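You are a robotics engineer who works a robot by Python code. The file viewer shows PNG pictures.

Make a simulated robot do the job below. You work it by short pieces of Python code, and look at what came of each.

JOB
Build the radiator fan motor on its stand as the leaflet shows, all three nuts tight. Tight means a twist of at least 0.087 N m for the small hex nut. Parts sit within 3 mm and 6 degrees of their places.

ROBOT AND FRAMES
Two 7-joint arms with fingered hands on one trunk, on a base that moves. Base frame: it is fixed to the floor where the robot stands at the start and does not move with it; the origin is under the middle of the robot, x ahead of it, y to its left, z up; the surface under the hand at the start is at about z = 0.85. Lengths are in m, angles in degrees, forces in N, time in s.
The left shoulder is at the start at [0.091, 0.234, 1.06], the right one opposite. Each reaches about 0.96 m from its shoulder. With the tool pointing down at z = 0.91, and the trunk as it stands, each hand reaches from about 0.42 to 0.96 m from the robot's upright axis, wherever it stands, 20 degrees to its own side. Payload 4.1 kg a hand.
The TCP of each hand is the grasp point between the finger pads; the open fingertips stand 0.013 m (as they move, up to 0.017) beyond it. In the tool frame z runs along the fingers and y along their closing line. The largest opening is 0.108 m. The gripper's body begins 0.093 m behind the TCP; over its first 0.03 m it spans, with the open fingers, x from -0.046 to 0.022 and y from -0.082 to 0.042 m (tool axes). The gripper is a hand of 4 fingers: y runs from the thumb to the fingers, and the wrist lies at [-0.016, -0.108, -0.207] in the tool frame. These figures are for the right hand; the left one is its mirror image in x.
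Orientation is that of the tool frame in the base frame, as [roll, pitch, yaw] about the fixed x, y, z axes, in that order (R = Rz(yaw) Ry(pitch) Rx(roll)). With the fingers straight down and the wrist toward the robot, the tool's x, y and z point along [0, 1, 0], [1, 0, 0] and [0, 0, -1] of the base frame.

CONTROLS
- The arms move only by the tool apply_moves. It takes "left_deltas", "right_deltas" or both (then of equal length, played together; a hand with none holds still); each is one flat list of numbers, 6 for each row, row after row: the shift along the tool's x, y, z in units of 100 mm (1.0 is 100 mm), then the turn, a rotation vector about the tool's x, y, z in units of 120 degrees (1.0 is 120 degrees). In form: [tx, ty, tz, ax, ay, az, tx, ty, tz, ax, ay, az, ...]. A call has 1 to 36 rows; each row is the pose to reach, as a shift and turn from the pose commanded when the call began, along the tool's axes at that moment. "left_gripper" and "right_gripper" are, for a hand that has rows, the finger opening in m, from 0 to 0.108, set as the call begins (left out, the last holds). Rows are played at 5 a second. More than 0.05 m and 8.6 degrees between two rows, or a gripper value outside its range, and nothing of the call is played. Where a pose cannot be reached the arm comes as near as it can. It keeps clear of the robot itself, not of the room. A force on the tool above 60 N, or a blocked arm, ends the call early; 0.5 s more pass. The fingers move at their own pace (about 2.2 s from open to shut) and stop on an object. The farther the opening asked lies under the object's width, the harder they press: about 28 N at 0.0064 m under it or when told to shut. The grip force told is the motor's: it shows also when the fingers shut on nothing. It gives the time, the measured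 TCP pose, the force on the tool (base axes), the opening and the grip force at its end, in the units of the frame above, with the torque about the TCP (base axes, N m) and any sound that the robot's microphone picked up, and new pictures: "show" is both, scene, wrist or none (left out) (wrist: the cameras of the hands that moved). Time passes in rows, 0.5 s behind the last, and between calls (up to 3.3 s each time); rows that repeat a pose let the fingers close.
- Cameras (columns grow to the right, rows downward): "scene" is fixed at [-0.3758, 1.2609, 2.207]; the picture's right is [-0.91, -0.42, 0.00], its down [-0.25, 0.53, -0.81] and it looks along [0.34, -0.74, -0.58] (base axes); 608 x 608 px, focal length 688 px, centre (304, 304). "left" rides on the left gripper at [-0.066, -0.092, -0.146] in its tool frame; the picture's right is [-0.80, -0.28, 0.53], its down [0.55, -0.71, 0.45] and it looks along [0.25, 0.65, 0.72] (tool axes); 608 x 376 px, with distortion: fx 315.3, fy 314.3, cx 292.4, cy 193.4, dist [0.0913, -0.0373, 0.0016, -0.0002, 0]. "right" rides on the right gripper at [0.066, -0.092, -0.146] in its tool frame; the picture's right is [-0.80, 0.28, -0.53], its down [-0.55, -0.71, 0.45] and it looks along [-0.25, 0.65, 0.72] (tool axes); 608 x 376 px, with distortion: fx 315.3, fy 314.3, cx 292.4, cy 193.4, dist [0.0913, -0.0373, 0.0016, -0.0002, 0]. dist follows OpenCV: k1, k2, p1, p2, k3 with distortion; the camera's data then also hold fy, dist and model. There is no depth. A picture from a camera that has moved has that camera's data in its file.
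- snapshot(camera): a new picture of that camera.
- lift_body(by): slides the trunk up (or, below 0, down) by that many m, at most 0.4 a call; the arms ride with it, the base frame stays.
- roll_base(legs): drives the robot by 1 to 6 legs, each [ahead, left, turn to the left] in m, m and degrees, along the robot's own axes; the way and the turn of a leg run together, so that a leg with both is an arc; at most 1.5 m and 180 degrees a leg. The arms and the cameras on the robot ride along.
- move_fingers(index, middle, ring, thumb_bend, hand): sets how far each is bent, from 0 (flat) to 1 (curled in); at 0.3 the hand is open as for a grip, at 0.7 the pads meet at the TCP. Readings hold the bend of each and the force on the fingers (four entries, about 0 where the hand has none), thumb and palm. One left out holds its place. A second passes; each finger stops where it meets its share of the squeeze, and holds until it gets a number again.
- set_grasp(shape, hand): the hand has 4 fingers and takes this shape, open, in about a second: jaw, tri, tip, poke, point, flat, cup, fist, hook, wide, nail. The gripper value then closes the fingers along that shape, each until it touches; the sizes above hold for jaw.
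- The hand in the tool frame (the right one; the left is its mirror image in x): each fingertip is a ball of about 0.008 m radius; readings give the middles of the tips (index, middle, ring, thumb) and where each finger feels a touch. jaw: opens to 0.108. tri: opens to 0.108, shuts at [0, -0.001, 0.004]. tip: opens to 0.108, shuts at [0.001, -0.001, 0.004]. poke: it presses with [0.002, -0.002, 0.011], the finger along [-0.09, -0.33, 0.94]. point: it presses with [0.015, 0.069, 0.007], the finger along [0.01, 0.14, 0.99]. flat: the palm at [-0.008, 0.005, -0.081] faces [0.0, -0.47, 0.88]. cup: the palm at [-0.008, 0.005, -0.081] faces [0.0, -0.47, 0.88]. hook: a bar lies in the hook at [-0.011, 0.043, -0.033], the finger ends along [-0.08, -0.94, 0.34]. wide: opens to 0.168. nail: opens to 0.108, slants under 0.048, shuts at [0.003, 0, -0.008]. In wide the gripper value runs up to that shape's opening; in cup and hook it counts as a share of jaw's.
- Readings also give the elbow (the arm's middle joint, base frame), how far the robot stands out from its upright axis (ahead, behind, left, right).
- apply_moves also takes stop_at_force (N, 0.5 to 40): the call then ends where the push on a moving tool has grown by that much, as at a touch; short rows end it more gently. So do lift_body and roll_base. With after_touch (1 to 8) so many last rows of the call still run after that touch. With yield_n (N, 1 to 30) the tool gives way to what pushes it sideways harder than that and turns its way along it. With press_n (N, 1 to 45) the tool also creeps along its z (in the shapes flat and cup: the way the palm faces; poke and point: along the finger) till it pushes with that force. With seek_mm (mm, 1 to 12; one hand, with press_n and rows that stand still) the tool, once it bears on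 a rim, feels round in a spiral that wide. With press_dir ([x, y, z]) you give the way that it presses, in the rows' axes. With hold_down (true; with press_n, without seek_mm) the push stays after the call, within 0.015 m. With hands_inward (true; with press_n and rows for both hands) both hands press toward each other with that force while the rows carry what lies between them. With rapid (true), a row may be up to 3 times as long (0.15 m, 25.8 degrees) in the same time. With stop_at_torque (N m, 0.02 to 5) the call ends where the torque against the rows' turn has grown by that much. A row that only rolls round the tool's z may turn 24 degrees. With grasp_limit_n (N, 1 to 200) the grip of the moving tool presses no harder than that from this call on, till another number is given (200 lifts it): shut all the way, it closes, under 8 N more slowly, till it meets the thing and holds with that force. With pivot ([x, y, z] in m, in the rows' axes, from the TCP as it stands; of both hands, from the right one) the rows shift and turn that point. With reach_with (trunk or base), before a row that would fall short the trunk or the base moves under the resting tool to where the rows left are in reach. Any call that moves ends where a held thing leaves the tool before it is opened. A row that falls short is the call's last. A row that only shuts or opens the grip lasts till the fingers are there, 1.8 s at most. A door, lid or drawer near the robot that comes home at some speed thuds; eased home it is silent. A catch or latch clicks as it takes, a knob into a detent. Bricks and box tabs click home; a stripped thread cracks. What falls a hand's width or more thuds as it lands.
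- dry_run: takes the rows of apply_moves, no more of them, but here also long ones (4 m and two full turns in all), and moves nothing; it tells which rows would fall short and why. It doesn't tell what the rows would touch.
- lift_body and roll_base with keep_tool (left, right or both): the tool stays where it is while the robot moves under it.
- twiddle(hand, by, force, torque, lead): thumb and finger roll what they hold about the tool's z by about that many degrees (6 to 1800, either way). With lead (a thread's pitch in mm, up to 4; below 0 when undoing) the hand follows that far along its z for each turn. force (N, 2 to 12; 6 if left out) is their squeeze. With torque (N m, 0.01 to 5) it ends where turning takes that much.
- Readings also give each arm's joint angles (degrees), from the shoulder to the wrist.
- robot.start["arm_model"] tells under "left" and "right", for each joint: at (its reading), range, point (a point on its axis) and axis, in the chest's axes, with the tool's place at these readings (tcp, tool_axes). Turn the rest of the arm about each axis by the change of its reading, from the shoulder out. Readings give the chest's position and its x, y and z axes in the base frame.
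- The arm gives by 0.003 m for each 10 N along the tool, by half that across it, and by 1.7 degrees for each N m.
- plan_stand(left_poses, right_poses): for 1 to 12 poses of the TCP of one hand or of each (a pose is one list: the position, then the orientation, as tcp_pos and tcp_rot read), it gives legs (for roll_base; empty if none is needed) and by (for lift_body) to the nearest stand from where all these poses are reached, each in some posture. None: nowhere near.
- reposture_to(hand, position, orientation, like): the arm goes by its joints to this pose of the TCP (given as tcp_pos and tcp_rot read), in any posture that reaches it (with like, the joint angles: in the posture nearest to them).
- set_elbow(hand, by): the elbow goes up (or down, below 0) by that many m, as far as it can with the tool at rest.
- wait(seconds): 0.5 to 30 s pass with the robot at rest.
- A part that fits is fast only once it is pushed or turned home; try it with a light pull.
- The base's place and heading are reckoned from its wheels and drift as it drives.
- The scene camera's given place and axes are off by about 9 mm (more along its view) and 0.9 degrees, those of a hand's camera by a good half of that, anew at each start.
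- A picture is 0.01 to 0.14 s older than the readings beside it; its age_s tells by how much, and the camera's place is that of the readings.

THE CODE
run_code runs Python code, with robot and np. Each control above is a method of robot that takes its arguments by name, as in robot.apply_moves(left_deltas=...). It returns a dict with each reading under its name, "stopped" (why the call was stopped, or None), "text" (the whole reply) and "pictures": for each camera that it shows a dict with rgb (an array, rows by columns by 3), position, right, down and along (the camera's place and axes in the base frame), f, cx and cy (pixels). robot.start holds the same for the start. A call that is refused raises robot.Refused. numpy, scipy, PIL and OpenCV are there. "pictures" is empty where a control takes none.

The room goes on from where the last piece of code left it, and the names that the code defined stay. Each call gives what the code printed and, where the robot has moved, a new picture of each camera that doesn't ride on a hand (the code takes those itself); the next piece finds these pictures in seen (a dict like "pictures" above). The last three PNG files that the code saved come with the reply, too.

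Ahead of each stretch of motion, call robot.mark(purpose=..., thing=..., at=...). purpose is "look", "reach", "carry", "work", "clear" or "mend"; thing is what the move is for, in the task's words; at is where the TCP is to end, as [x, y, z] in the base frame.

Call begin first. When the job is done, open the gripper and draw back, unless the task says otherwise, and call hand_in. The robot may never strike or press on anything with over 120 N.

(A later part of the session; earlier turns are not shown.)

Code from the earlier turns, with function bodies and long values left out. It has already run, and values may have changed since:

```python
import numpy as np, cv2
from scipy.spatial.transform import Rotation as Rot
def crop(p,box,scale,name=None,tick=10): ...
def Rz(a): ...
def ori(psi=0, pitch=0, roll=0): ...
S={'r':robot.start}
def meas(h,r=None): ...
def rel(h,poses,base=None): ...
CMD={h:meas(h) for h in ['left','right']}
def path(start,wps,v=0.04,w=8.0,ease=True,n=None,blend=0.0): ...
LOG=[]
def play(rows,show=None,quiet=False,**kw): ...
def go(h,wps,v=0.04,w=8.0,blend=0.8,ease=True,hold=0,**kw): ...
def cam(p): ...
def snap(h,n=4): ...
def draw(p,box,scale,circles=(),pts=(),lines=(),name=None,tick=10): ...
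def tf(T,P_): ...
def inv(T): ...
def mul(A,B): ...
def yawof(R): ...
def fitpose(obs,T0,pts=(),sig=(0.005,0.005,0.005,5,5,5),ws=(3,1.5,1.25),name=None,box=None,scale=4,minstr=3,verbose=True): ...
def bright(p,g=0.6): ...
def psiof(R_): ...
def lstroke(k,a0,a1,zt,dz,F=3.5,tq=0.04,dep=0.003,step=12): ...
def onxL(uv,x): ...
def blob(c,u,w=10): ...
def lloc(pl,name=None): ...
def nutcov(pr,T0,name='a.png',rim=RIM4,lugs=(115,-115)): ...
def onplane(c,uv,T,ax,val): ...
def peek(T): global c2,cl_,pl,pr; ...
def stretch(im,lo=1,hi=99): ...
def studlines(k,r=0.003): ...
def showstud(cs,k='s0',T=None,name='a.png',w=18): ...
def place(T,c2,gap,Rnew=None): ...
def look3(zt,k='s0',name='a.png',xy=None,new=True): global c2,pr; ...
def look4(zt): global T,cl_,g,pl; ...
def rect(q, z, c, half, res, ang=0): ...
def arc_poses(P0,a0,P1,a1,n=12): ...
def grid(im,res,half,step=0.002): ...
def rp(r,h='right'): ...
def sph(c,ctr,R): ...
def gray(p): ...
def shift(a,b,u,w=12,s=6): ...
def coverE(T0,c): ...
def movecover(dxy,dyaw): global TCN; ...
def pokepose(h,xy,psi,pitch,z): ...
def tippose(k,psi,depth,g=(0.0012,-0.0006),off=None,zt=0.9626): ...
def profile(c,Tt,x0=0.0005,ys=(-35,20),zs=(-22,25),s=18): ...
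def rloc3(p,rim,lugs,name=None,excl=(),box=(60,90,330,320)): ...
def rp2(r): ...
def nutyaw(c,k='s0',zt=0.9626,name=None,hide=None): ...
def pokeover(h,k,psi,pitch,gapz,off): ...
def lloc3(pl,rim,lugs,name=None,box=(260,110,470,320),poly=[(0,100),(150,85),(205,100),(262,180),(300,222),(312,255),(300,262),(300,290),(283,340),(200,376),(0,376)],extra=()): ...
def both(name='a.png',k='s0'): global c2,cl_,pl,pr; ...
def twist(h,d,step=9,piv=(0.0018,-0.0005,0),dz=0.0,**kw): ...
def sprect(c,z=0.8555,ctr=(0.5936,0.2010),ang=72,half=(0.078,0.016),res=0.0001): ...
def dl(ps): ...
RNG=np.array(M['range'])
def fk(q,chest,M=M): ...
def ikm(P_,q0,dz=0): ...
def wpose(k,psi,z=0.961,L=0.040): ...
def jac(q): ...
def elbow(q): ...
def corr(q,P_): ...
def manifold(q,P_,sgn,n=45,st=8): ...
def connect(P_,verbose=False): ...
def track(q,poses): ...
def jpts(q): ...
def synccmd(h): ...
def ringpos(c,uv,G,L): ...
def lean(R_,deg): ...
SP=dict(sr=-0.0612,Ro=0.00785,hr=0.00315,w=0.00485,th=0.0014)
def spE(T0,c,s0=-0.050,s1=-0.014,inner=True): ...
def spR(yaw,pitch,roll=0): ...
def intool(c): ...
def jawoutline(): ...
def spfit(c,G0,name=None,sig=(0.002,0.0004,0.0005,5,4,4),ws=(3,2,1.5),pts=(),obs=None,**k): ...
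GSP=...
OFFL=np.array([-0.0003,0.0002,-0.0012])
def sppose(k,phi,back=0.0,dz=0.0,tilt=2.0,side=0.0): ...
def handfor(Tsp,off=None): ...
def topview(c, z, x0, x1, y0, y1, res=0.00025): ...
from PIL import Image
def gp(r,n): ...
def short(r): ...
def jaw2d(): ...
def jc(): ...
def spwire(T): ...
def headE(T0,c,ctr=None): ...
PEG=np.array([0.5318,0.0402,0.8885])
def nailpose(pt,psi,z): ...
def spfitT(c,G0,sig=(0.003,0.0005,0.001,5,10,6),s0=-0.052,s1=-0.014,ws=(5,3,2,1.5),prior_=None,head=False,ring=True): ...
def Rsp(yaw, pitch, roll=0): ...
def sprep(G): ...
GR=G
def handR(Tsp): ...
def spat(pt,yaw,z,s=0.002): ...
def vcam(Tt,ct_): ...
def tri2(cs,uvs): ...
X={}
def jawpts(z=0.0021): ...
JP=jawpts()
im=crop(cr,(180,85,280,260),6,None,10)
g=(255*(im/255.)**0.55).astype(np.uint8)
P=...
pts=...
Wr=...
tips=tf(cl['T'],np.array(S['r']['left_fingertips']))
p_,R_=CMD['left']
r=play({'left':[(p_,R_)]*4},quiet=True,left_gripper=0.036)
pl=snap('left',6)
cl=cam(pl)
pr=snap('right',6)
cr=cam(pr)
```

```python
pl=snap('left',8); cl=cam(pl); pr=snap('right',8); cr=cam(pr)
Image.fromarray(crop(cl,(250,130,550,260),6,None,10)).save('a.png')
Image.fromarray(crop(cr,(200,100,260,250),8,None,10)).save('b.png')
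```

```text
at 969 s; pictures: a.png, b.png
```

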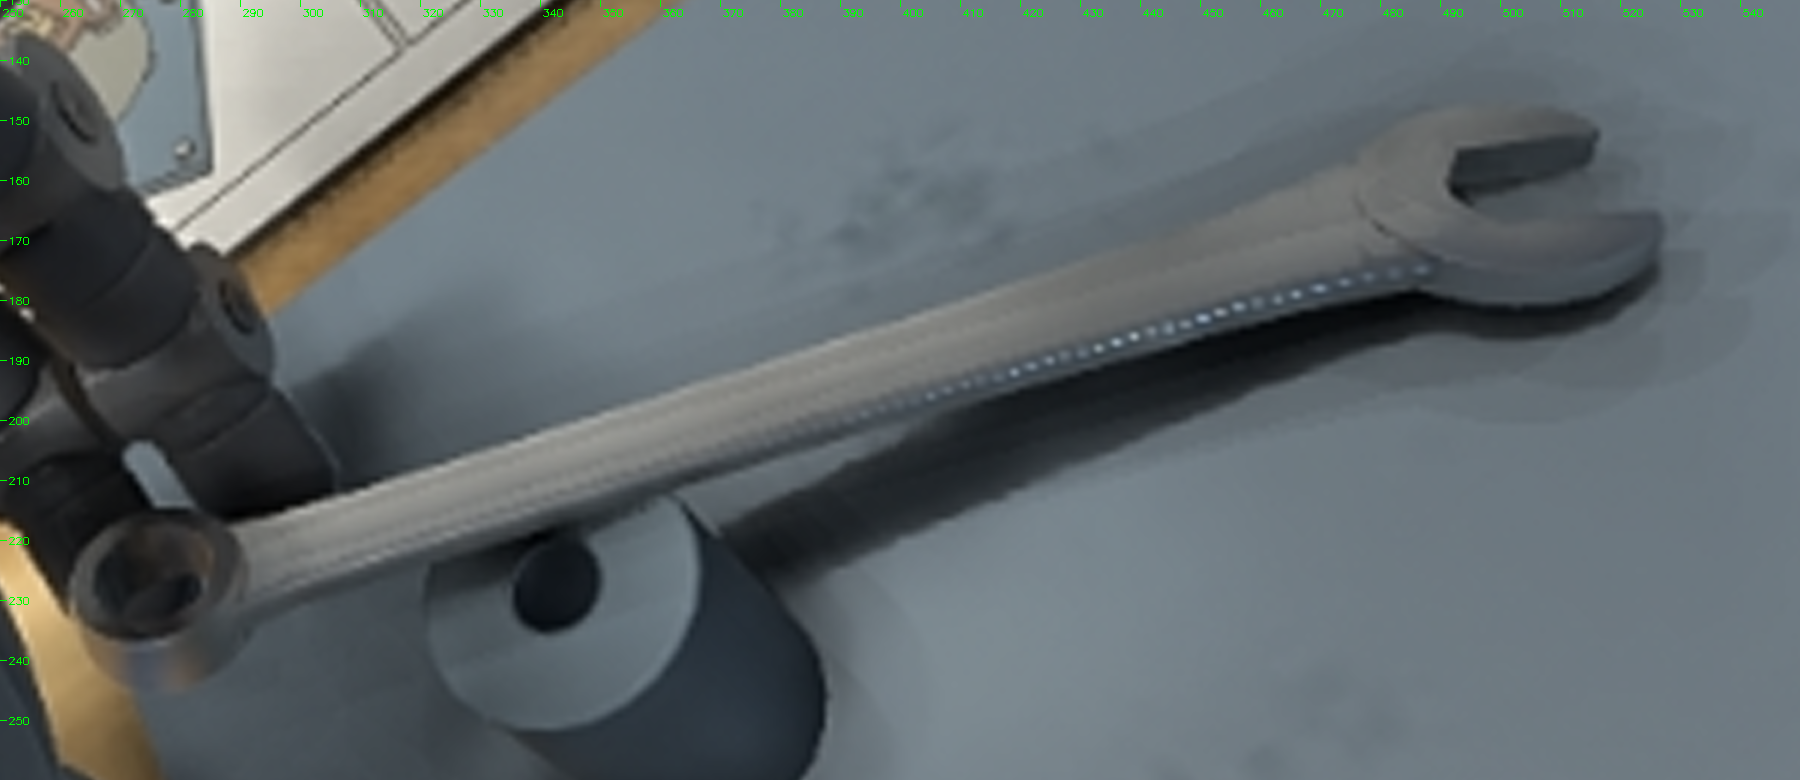

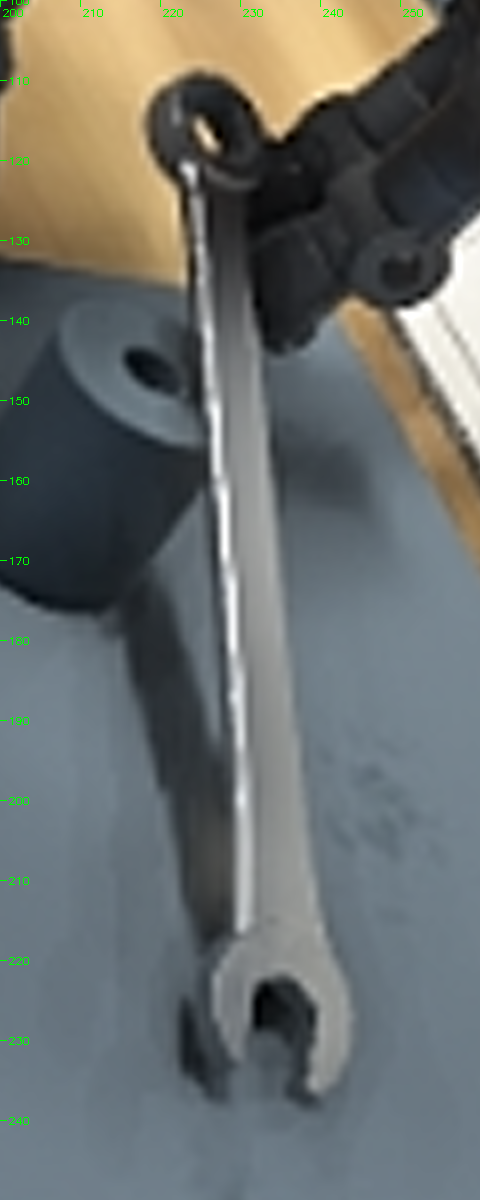

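```python
P={'tipA':((515.5,152),(239,236.3)),'tipB':((526,166),(230,232.8)),'thA':((493,154.7),(239.5,226.5)),'apex':((491.3,161),(235.5,222)),'thB':((500,166.3),(231,224))}
pts=[(cl,JP[k],v[0]) for k,v in P.items()]+[(cr,JP[k],v[1]) for k,v in P.items()]+[(cl,[SP['sr'],0,SP['hr']],(275,227.3)),(cr,[SP['sr'],0,SP['hr']],(226.5,116))]
Wr=fitpose([],Wr,pts=pts,sig=(0.02,0.02,0.02,20,20,20))
Wr=fitpose([(cl,spE(Wr,cl,-0.045,0.03)),(cr,spE(Wr,cr,-0.03,0.03,inner=False)[-2:])],Wr,pts=pts,sig=(0.02,0.02,0.02,20,20,20),ws=(2,1.5))
print(Rot.from_matrix(Wr[1]).as_euler('ZYX',degrees=True))
for s in (-0.061,-0.03,-0.025,-0.02,-0.015,-0.01,0,0.06,0.07): print(s,tf(Wr,[s,0,0])[0].round(4),'peg d',np.linalg.norm(tf(Wr,[s,0,0])[0][:2]-PEG[:2]).round(4))
Image.fromarray(draw(cl,(250,130,550,260),6,lines=spwire(Wr),circles=[(*PEG,0.013)],tick=10)).save('a.png')
print(GSP[0]*1000,GSP[1].round(3)); sprep(GSP); sprep(GR)
# left hand, jaw at -x, natural seat: the +x end rises 13.5 deg
GL0=(np.array([-0.0015-0.001,0.0,-0.002]),Rsp(185,-13.5))
HL=mul((Wr[0],Rz(yawof(Wr[1]))@Rot.from_euler('y',Rot.from_matrix(Wr[1]).as_euler('ZYX',degrees=True)[1],degrees=True).as_matrix()),inv(GL0))
print(HL[0],psiof(HL[1]),Rot.from_matrix(HL[1]).as_euler('xyz',degrees=True))
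ql=np.array(S['r']['left_joint angles']); print(RNG); print(ikm(HL,ql))
print(robot.dry_run(left_deltas=rel('left',[(CMD['left'][0]+[0,0,0.05],CMD['left'][1]),(HL[0]+[0,0,0.04],HL[1]),HL]))['text'][:300])
```

```text
pose [0.5361 0.0127 0.8845] yaw -97.07 zaxis [  3.55 -22.06] n 24 med px 0.65 sd [0.18 0.11 0.23] [0.26 0.88 0.4 ]
pose [0.5364 0.0124 0.8848] yaw -96.84 zaxis [ -2.63 -21.88] n 212 med px 0.26 sd [0.19 0.13 0.23] [0.3  0.56 0.32]
[-9.68414888e+01  2.26247940e+01  9.20822542e-03]
-0.061 [0.5431 0.0684 0.9083] peg d 0.0303
-0.03 [0.5397 0.0399 0.8963] peg d 0.0079
-0.025 [0.5391 0.0354 0.8944] peg d 0.0088
-0.02 [0.5386 0.0308 0.8925] peg d 0.0116
-0.015 [0.538  0.0262 0.8906] peg d 0.0153
-0.01 [0.5375 0.0216 0.8886] peg d 0.0194
0 [0.5364 0.0124 0.8848] peg d 0.0281
0.06 [ 0.5298 -0.0425  0.8617] peg d 0.0828
0.07 [ 0.5287 -0.0517  0.8579] peg d 0.092
[ 0.31825203  0.19114463 -1.22137009] [[ 0.97   0.082 -0.229]
 [ 0.093 -0.995  0.039]
 [-0.225 -0.059 -0.973]]
  in tool: origin [ 0.3  0.2 -1.2] yaw 5.5 pitch 13.0 roll 3.5 jaw [ 60.4   7.7 -15.1]
  in tool: origin [ 3.6 -0.1 -0.6] yaw 174.6 pitch 13.5 roll -0.3 jaw [-56.6   3.9 -15.1]
[0.53648223 0.01523078 0.88321284] -1.7777352839806326 [179.19798172  -9.08977655  88.22226472]
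[[ -66.  170.]
 [ -23.  147.]
 [-147.  147.]
 [   2.  144.]
 [-164.  164.]
 [-115.  115.]
 [-172.  172.]]
(array([ 108.57318202,   51.30459493, -106.22502699,  131.5672871 ,
         57.59397839,  -74.37301622,  106.15891819]), np.float64(12.432712899989554), np.int64(4))
every row is in reach
left fingertips at the last pose, as now bent (base frame): [[0.564, 0.007, 0.879], [0.564, 0.025, 0.882], [0.529, 0.034, 0.947], [0.512, 0.02, 0.881]]
at 969 s; pictures: scene, a.png
```

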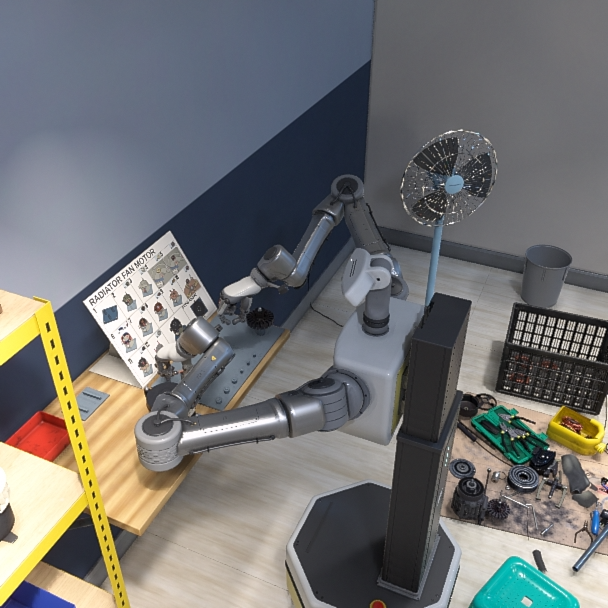

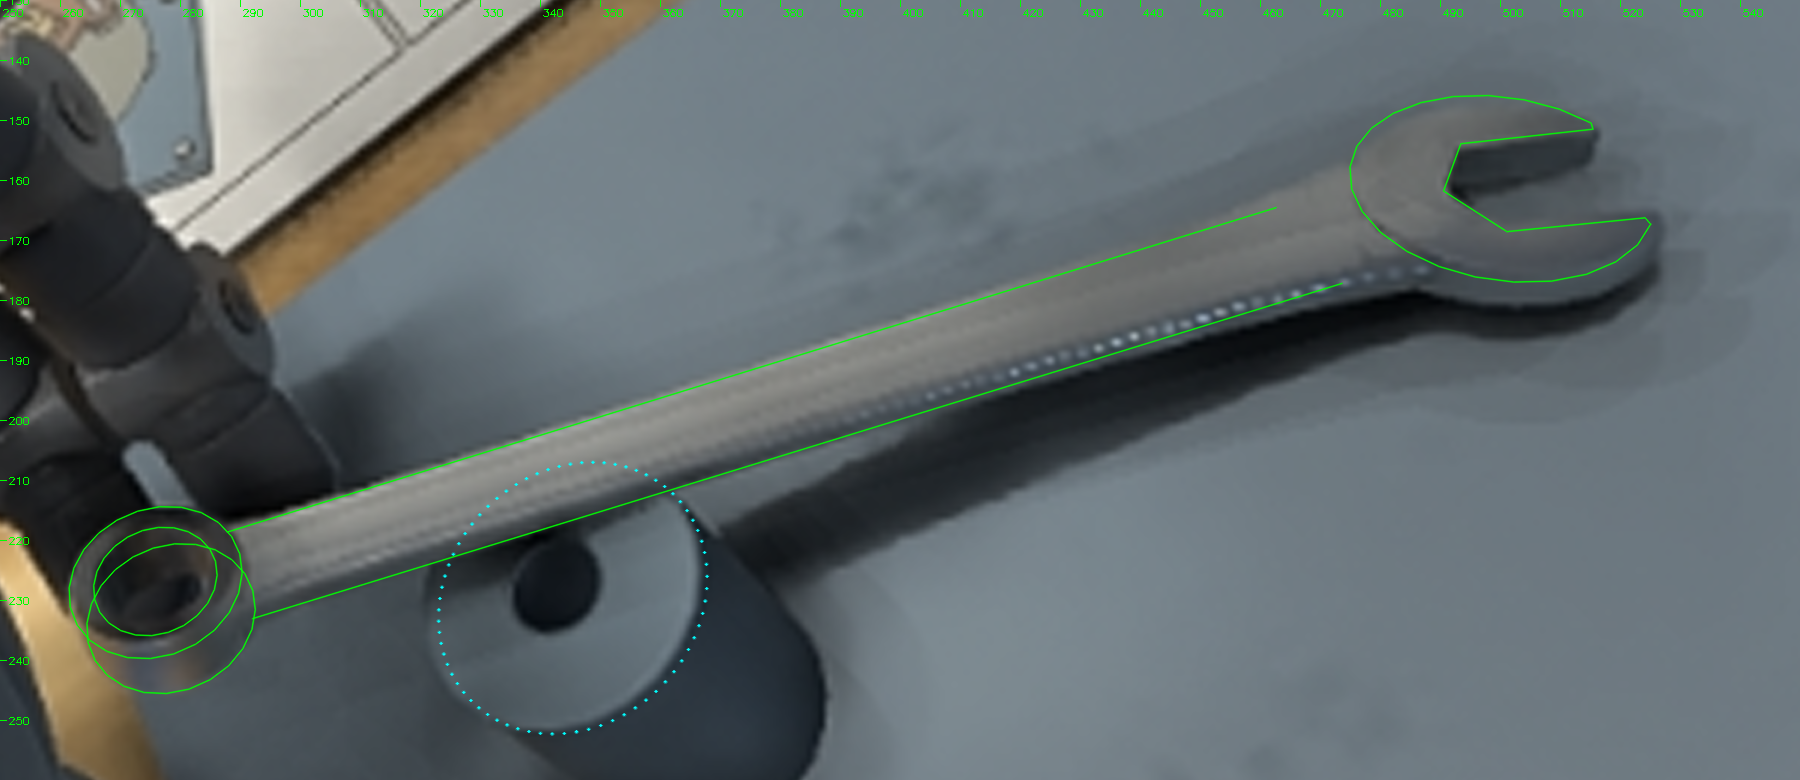

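```python
RW=(np.array([0.515,-0.19,0.985]),ori(58,15))
p_,R_=CMD['left']
up=(np.array([0.540,0.055,0.945]),R_)
pl_=path(CMD['left'],[(p_+[0.003,0,0.028],R_),up],v=0.016,w=5,blend=0.6); pr_=path(CMD['right'],[RW],n=len(pl_))
t=robot.dry_run(left_deltas=rel('left',pl_),right_deltas=rel('right',pr_))['text']; assert t.startswith('every'),t
r=play({'left':pl_,'right':pr_},quiet=True); rp(r,'left')
r=robot.set_grasp(shape='nail',hand='left'); S['r']=r; LOG.append(r)
HL=(HL[0]-OFFL,HL[1])
pre=(HL[0]-HL[1][:,2]*0.014,HL[1])
robot.mark(purpose='reach',thing='spanner',at=[float(v) for v in HL[0]])
r=go('left',[(pre[0]-HL[1][:,2]*0.022,HL[1]),pre],v=0.008,w=3,quiet=True,left_gripper=0.021); rp(r,'left')
pl=snap('left',8); cl=cam(pl); pr=snap('right',8); cr=cam(pr)
Image.fromarray(draw(cl,(230,150,500,330),5,lines=spwire(Wr),circles=[(*PEG,0.013)],tick=10)).save('a.png')
Image.fromarray(draw(cr,(0,0,608,376),2,lines=spwire(Wr),tick=50)).save('b.png')
```

```text
t 970.8 stop None p [0.5406 0.057  0.946 ] psi -3.6 F [0.2, 0.8, 0.6] T [0.0, 0.02, -0.01] open 0.0349 gf 0.0 ff [0.1, 0.0, 0.0, 0.0, 0.0, 0.1] 
   touch None tips [[-0.009, 0.0261, 0.0043], [0.0024, -0.0257, 0.0026]] gap 51.8
t 974.3 stop None p [0.5386 0.0145 0.8985] psi -1.8 F [0.1, 0.2, 0.4] T [-0.02, -0.01, -0.02] open 0.0213 gf 0.1 ff [0.1, 0.1, 0.0, 0.0, 0.0, 0.1] 
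   touch None tips [[-0.0023, 0.0176, -0.0075], [0.0001, -0.0189, -0.0091]] gap 36.5
at 974 s; pictures: scene, a.png, b.png
```

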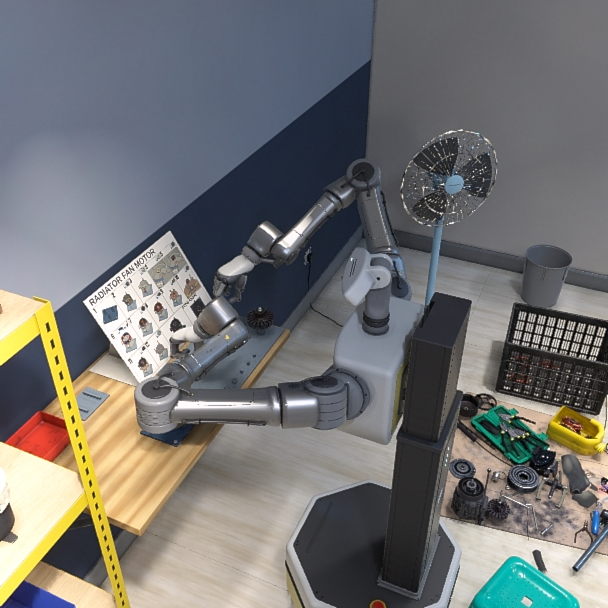

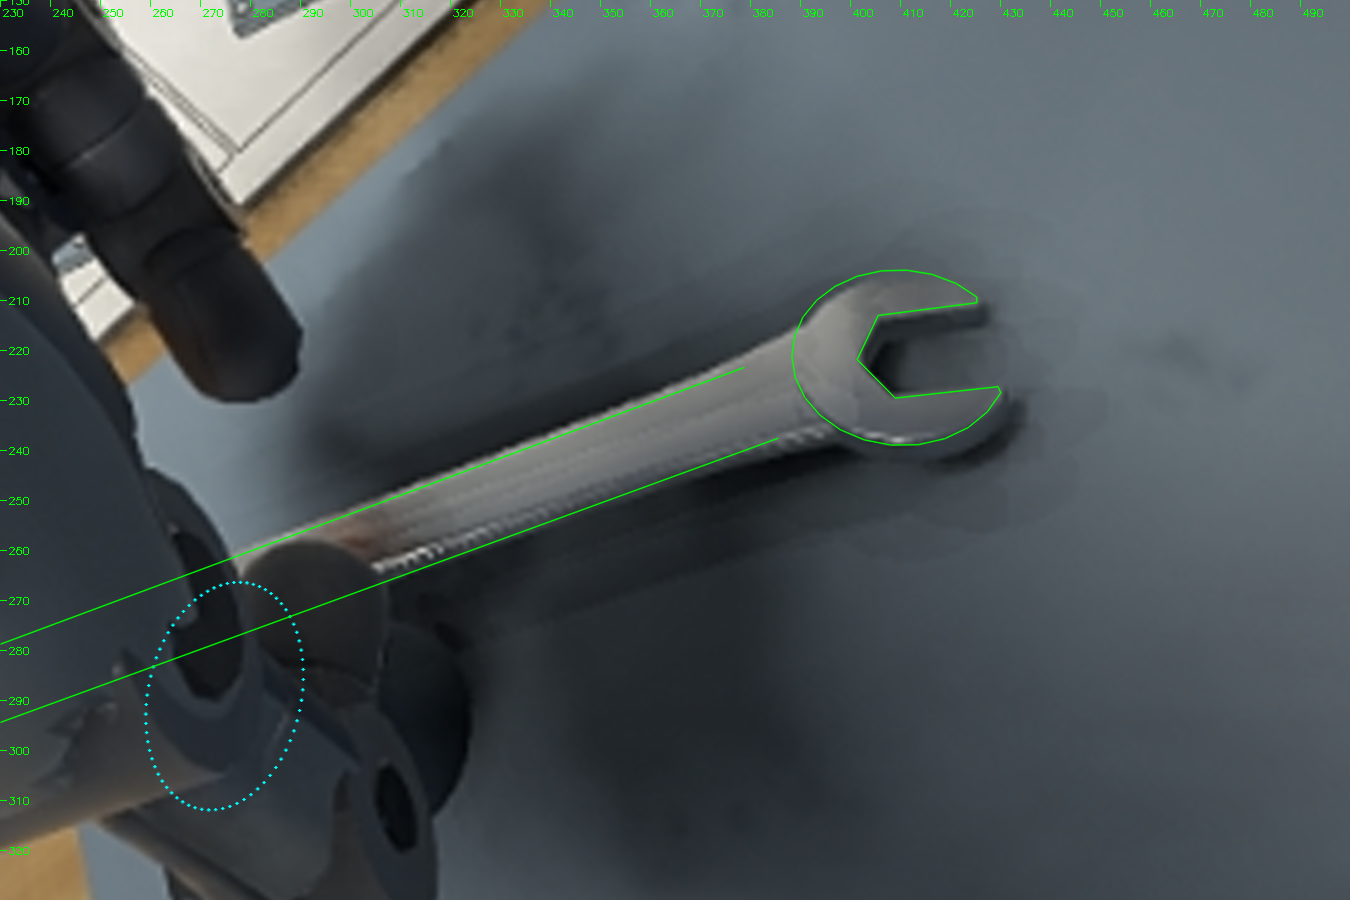

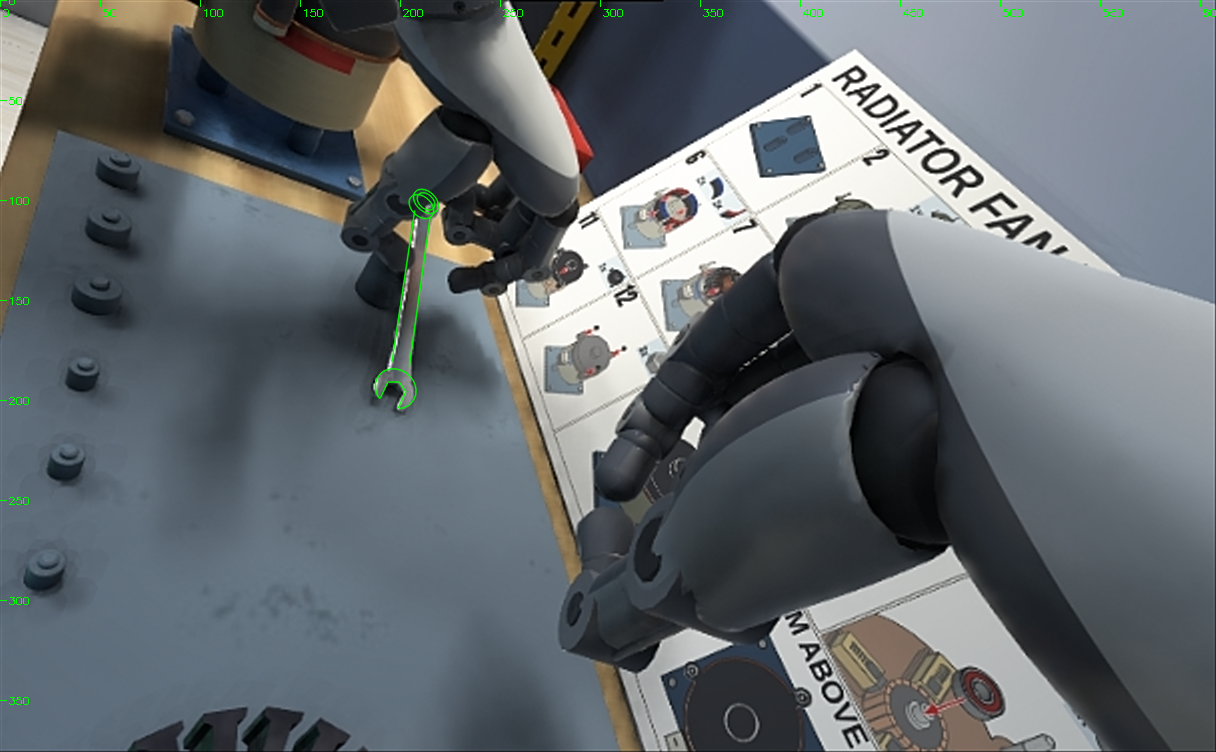

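```python
def spinhand(Wsp,c): return mul(inv(c['T']),Wsp)
G=spinhand(Wr,cl); sprep(G)
want=np.array([-0.0025,-0.0004,-0.0028])
d=cl['T'][1]@(G[0]-want); pm=meas('left',S['r'])[0]; err=pm-CMD['left'][0]; print('d',d*1000,'track err',err*1000)
tgt=(CMD['left'][0]+d+err*0.0,CMD['left'][1])
r=play({'left':path(CMD['left'],[tgt],v=0.005,w=5)},quiet=True,left_gripper=0.017); rp(r,'left')
pl=snap('left',8); cl=cam(pl); pr=snap('right',8); cr=cam(pr)
G=spinhand(Wr,cl); sprep(G)
tips=tf(cl['T'],np.array(r['left_fingertips']))
Image.fromarray(draw(cl,(230,150,500,330),5,lines=spwire(Wr),circles=[(*PEG,0.013)],tick=10)).save('a.png')
im=draw(cr,(165,95,265,215),9,lines=spwire(Wr),pts=[tips[0],tips[3]],tick=10); Image.fromarray((255*(im/255.)**0.65).astype(np.uint8)).save('b.png')
```

```text
in tool: origin [-3.7 -1.6 14.1] yaw 184.8 pitch -13.6 roll -0.1 jaw [-63.7  -8.4  28.7]
d [ -0.95384469   1.52116108 -16.89773341] track err [2.08224894 1.67360274 0.2643246 ]
t 975.6 stop None p [0.5367 0.0151 0.8826] psi -1.8 F [0.5, -0.4, 0.4] T [0.02, 0.03, -0.02] open 0.0166 gf 0.0 ff [0.0, 0.1, 0.0, 0.0, 0.0, 0.0] 
   touch None tips [[-0.0012, 0.0159, -0.0065], [-0.0006, -0.0169, -0.0092]] gap 32.8
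  in tool: origin [-2.4 -0.1 -3.1] yaw 184.9 pitch -13.6 roll -0.1 jaw [-62.3  -7.   11.5]
at 976 s; pictures: scene, a.png, b.png
```

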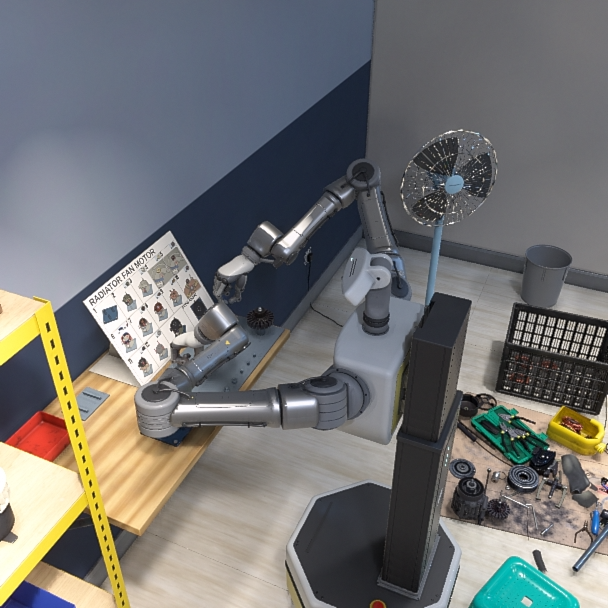

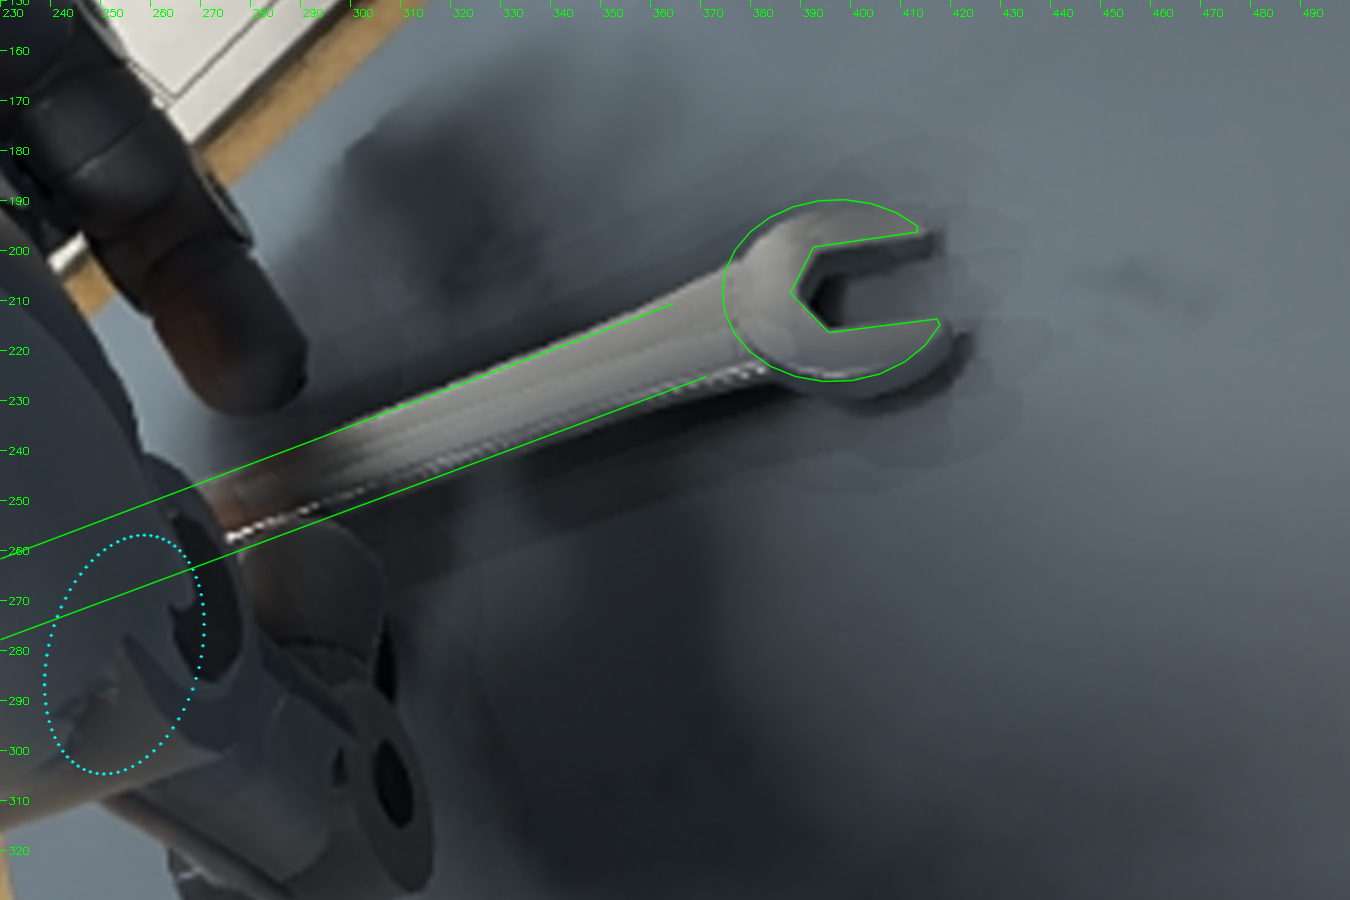

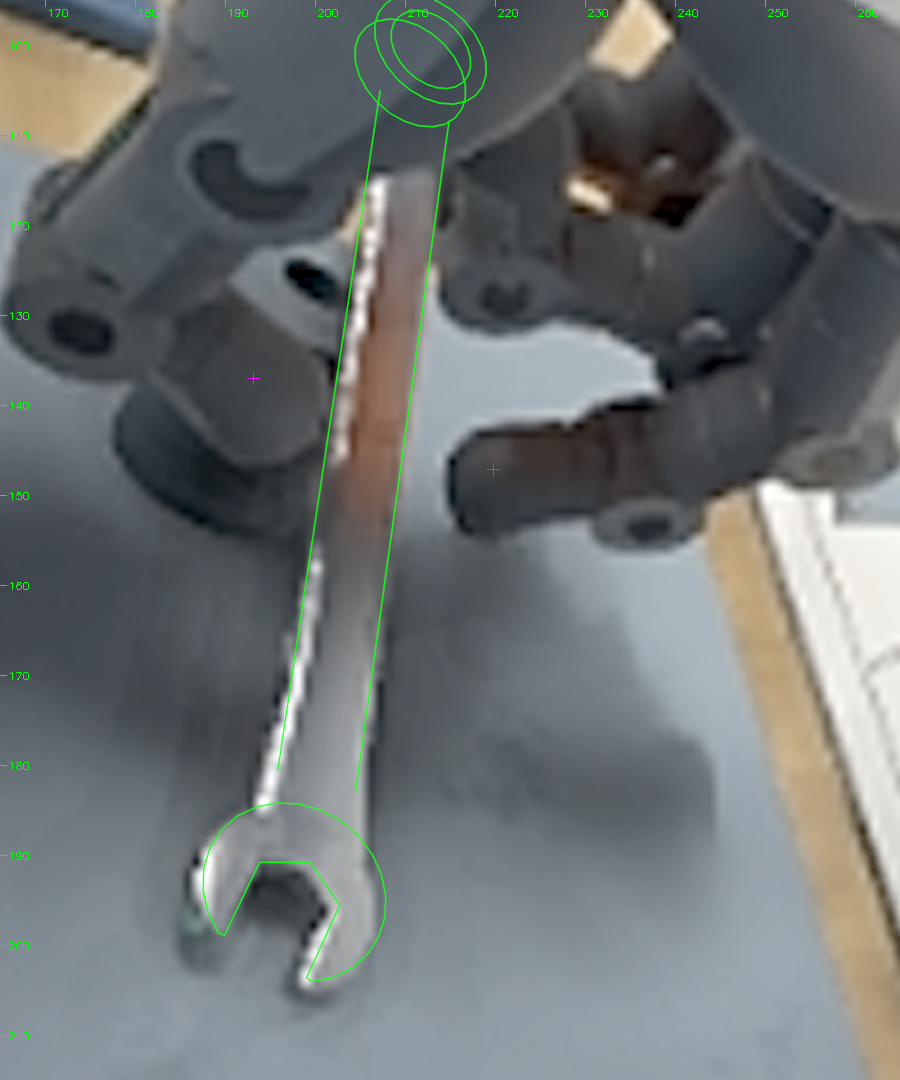

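```python
tgt=(CMD['left'][0]+CMD['left'][1][:,2]*0.0005,CMD['left'][1])
r=play({'left':[tgt]*4},quiet=True,left_gripper=0.0,grasp_limit_n=5); rp(r,'left')
pl=snap('left',8); cl=cam(pl); pr=snap('right',8); cr=cam(pr)
Image.fromarray(draw(cl,(230,150,500,330),5,lines=spwire(Wr),circles=[(*PEG,0.013)],tick=10)).save('a.png')
im=draw(cr,(165,95,265,215),9,lines=spwire(Wr),tick=10); Image.fromarray((255*(im/255.)**0.65).astype(np.uint8)).save('b.png')
```

```text
t 977.5 stop None p [0.5382 0.014  0.8828] psi -1.8 F [0.5, -1.2, 2.7] T [-0.01, -0.02, 0.04] open 0.0053 gf 5.4 ff [5.7, 0.1, 0.0, 0.0, 3.6, 0.0] 
   touch [[-0.0016, 0.0055, -0.0022], None, None, [-0.0014, -0.0038, -0.0064]] tips [[-0.003, 0.0099, -0.0085], [-0.0015, -0.0104, -0.009]] gap 20.3
at 978 s; pictures: scene, a.png, b.png
```

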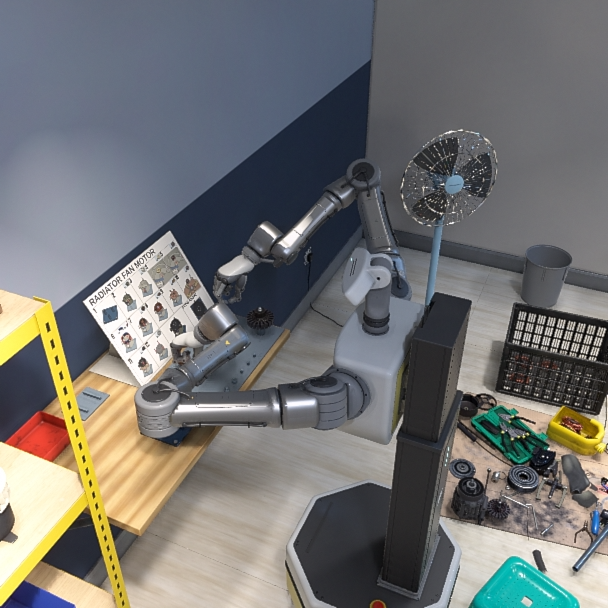

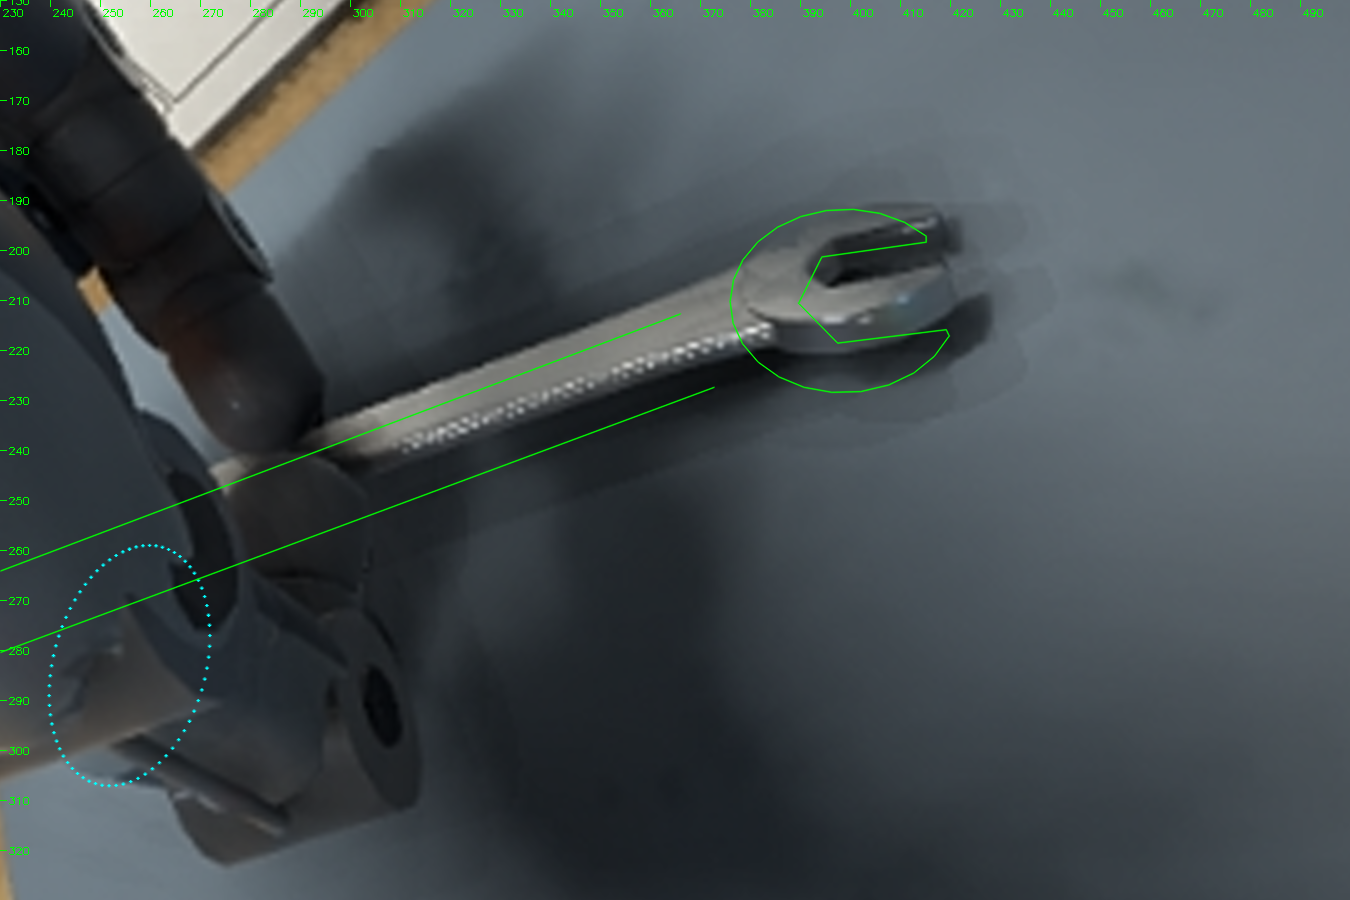

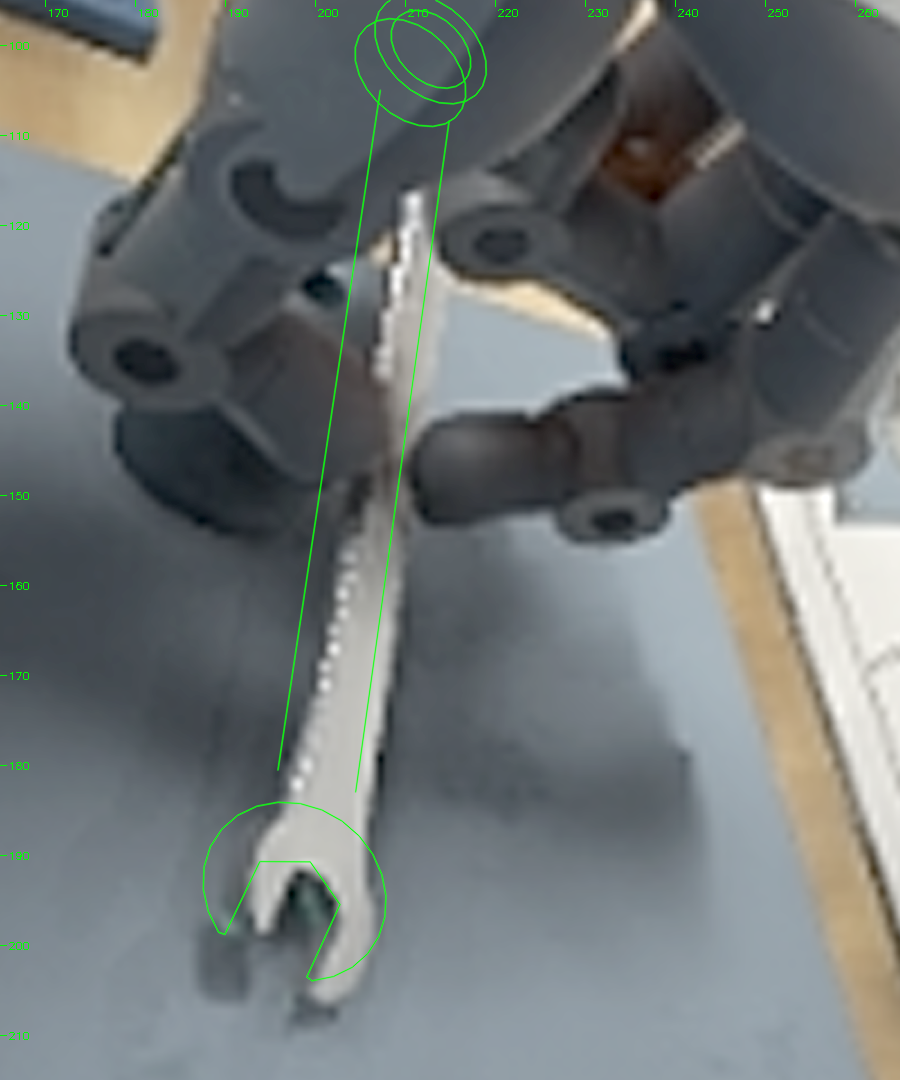

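```python
tgt=(CMD['left'][0]-CMD['left'][1][:,2]*0.0018,CMD['left'][1])
r=play({'left':[tgt]*2},quiet=True,left_gripper=0.014); rp(r,'left')
pl=snap('left',8); cl=cam(pl); pr=snap('right',8); cr=cam(pr)
def jawE(T0,c,top=0.0021,sides=True):
    """slot edges on the head's top face"""
    J=jaw2d(); E=[]
    for a,b,n,f0,f1 in ((J[1],J[0],7,0.12,0.9),(J[3],J[4],7,0.12,0.9),(J[1],J[2],3,0.25,0.75),(J[2],J[3],3,0.25,0.75)):
        f=np.linspace(f0,f1,n)[:,None]; Q=a+(b-a)*f; t=(b-a)/np.linalg.norm(b-a); o=np.array([-t[1],t[0]])
        E.append(dict(P=np.c_[Q,np.full(n,top)],T=np.tile(np.r_[t,0]*1e-4,(n,1)),O=np.tile(np.r_[o,0]*1e-4,(n,1)),pol=0,chan=None))
    return E
Image.fromarray(draw(cl,(230,150,500,330),5,lines=spwire(Wr),circles=[(*PEG,0.013)],tick=10)).save('a.png')
im=draw(cr,(165,95,265,215),9,lines=spwire(Wr),tick=10); Image.fromarray((255*(im/255.)**0.65).astype(np.uint8)).save('b.png')
sprep(spinhand(Wr,cl))
```

```text
t 978.4 stop None p [0.5388 0.015  0.8838] psi -1.8 F [0.1, 0.1, 0.1] T [-0.02, -0.03, -0.02] open 0.0088 gf 0.0 ff [0.1, 0.0, 0.0, 0.1, 0.0, 0.0] 
   touch None tips [[-0.003, 0.0121, -0.007], [-0.001, -0.0121, -0.0094]] gap 24.2
  in tool: origin [-2.4 -1.3 -2.2] yaw 184.8 pitch -13.6 roll -0.0 jaw [-62.4  -8.1  12.4]
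at 978 s; pictures: scene, a.png, b.png
```

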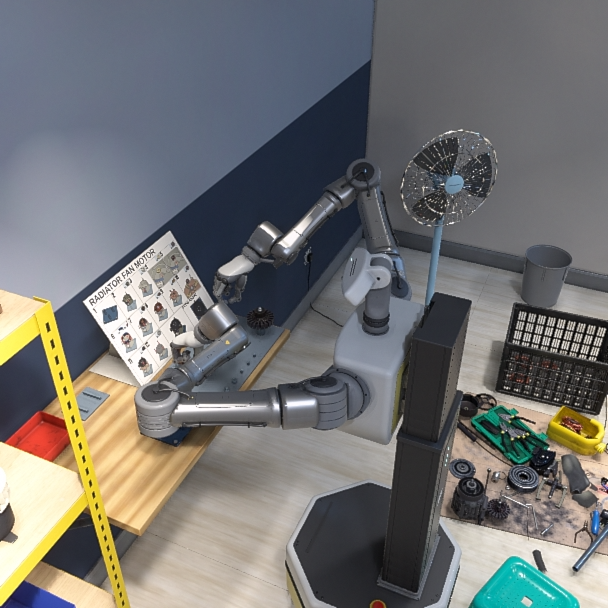

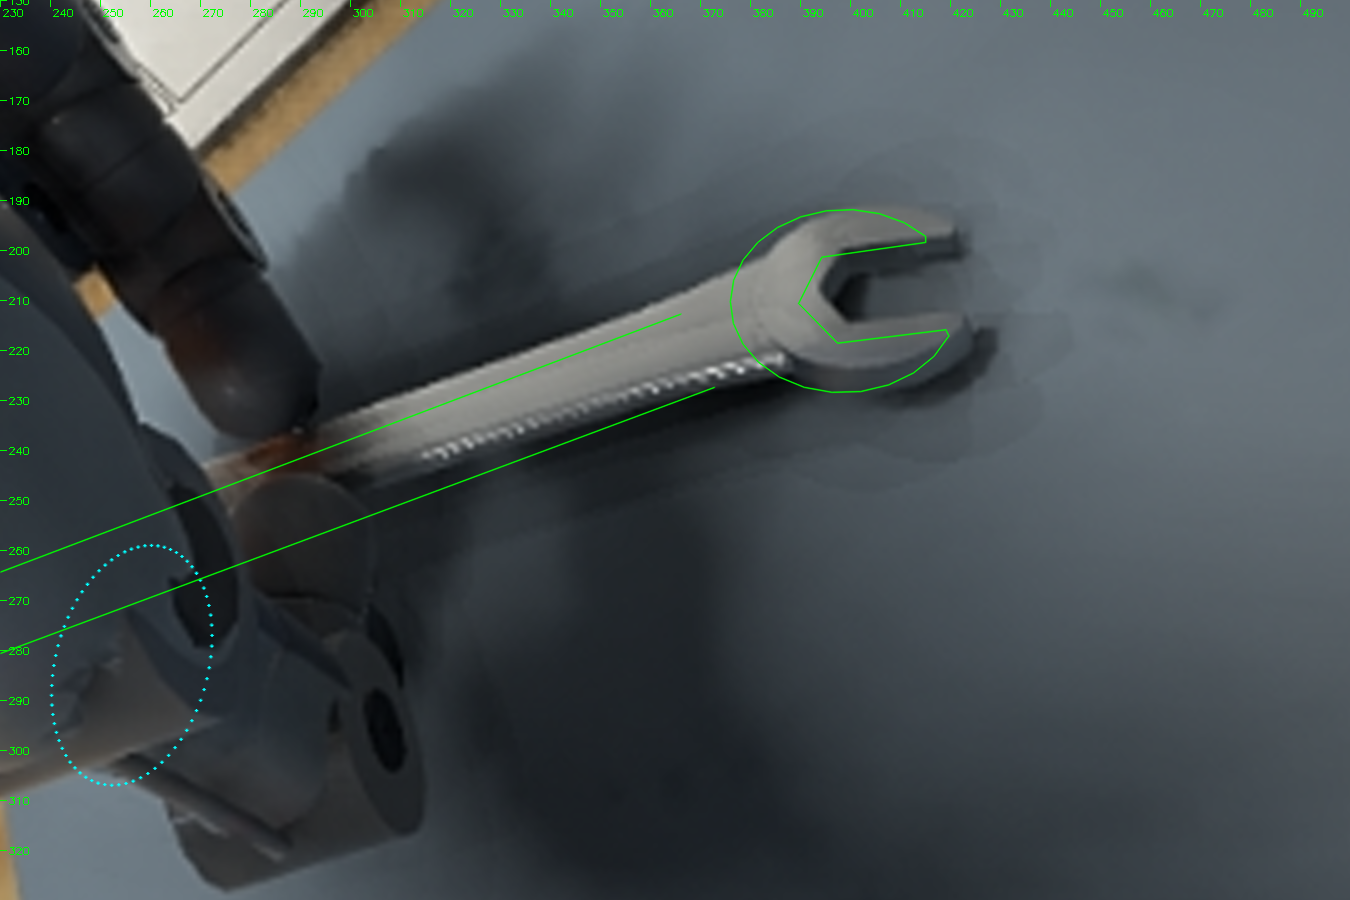

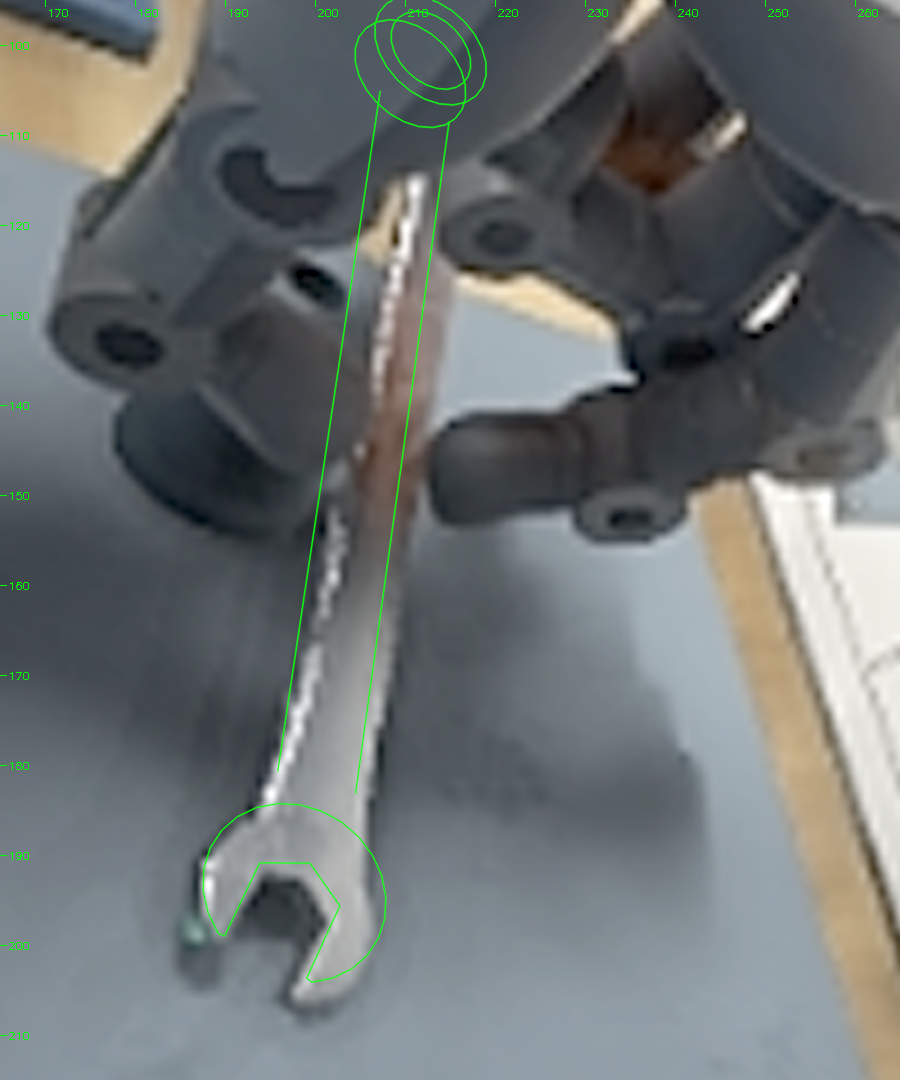

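```python
tgt=(CMD['left'][0]-CMD['left'][1][:,2]*0.0008,CMD['left'][1])
r=play({'left':[tgt]*3},quiet=True,left_gripper=0.0,grasp_limit_n=5); rp(r,'left')
pl=snap('left',8); cl=cam(pl); pr=snap('right',8); cr=cam(pr)
Image.fromarray(draw(cl,(230,150,500,330),5,lines=spwire(Wr),circles=[(*PEG,0.013)],tick=10)).save('a.png')
im=draw(cr,(165,95,265,215),9,lines=spwire(Wr),tick=10); Image.fromarray((255*(im/255.)**0.65).astype(np.uint8)).save('b.png')
```

```text
t 979.9 stop None p [0.5363 0.0151 0.8838] psi -1.8 F [0.0, -0.1, -0.1] T [0.01, 0.01, -0.02] open 0.0025 gf 4.9 ff [7.2, 0.0, 0.1, 0.1, 5.5, 0.1] 
   touch [[-0.0002, 0.0053, -0.0013], None, None, [-0.0031, -0.004, -0.0029]] tips [[-0.0027, 0.0098, -0.0072], [-0.0021, -0.0096, -0.0092]] gap 19.4
at 980 s; pictures: scene, a.png, b.png
```

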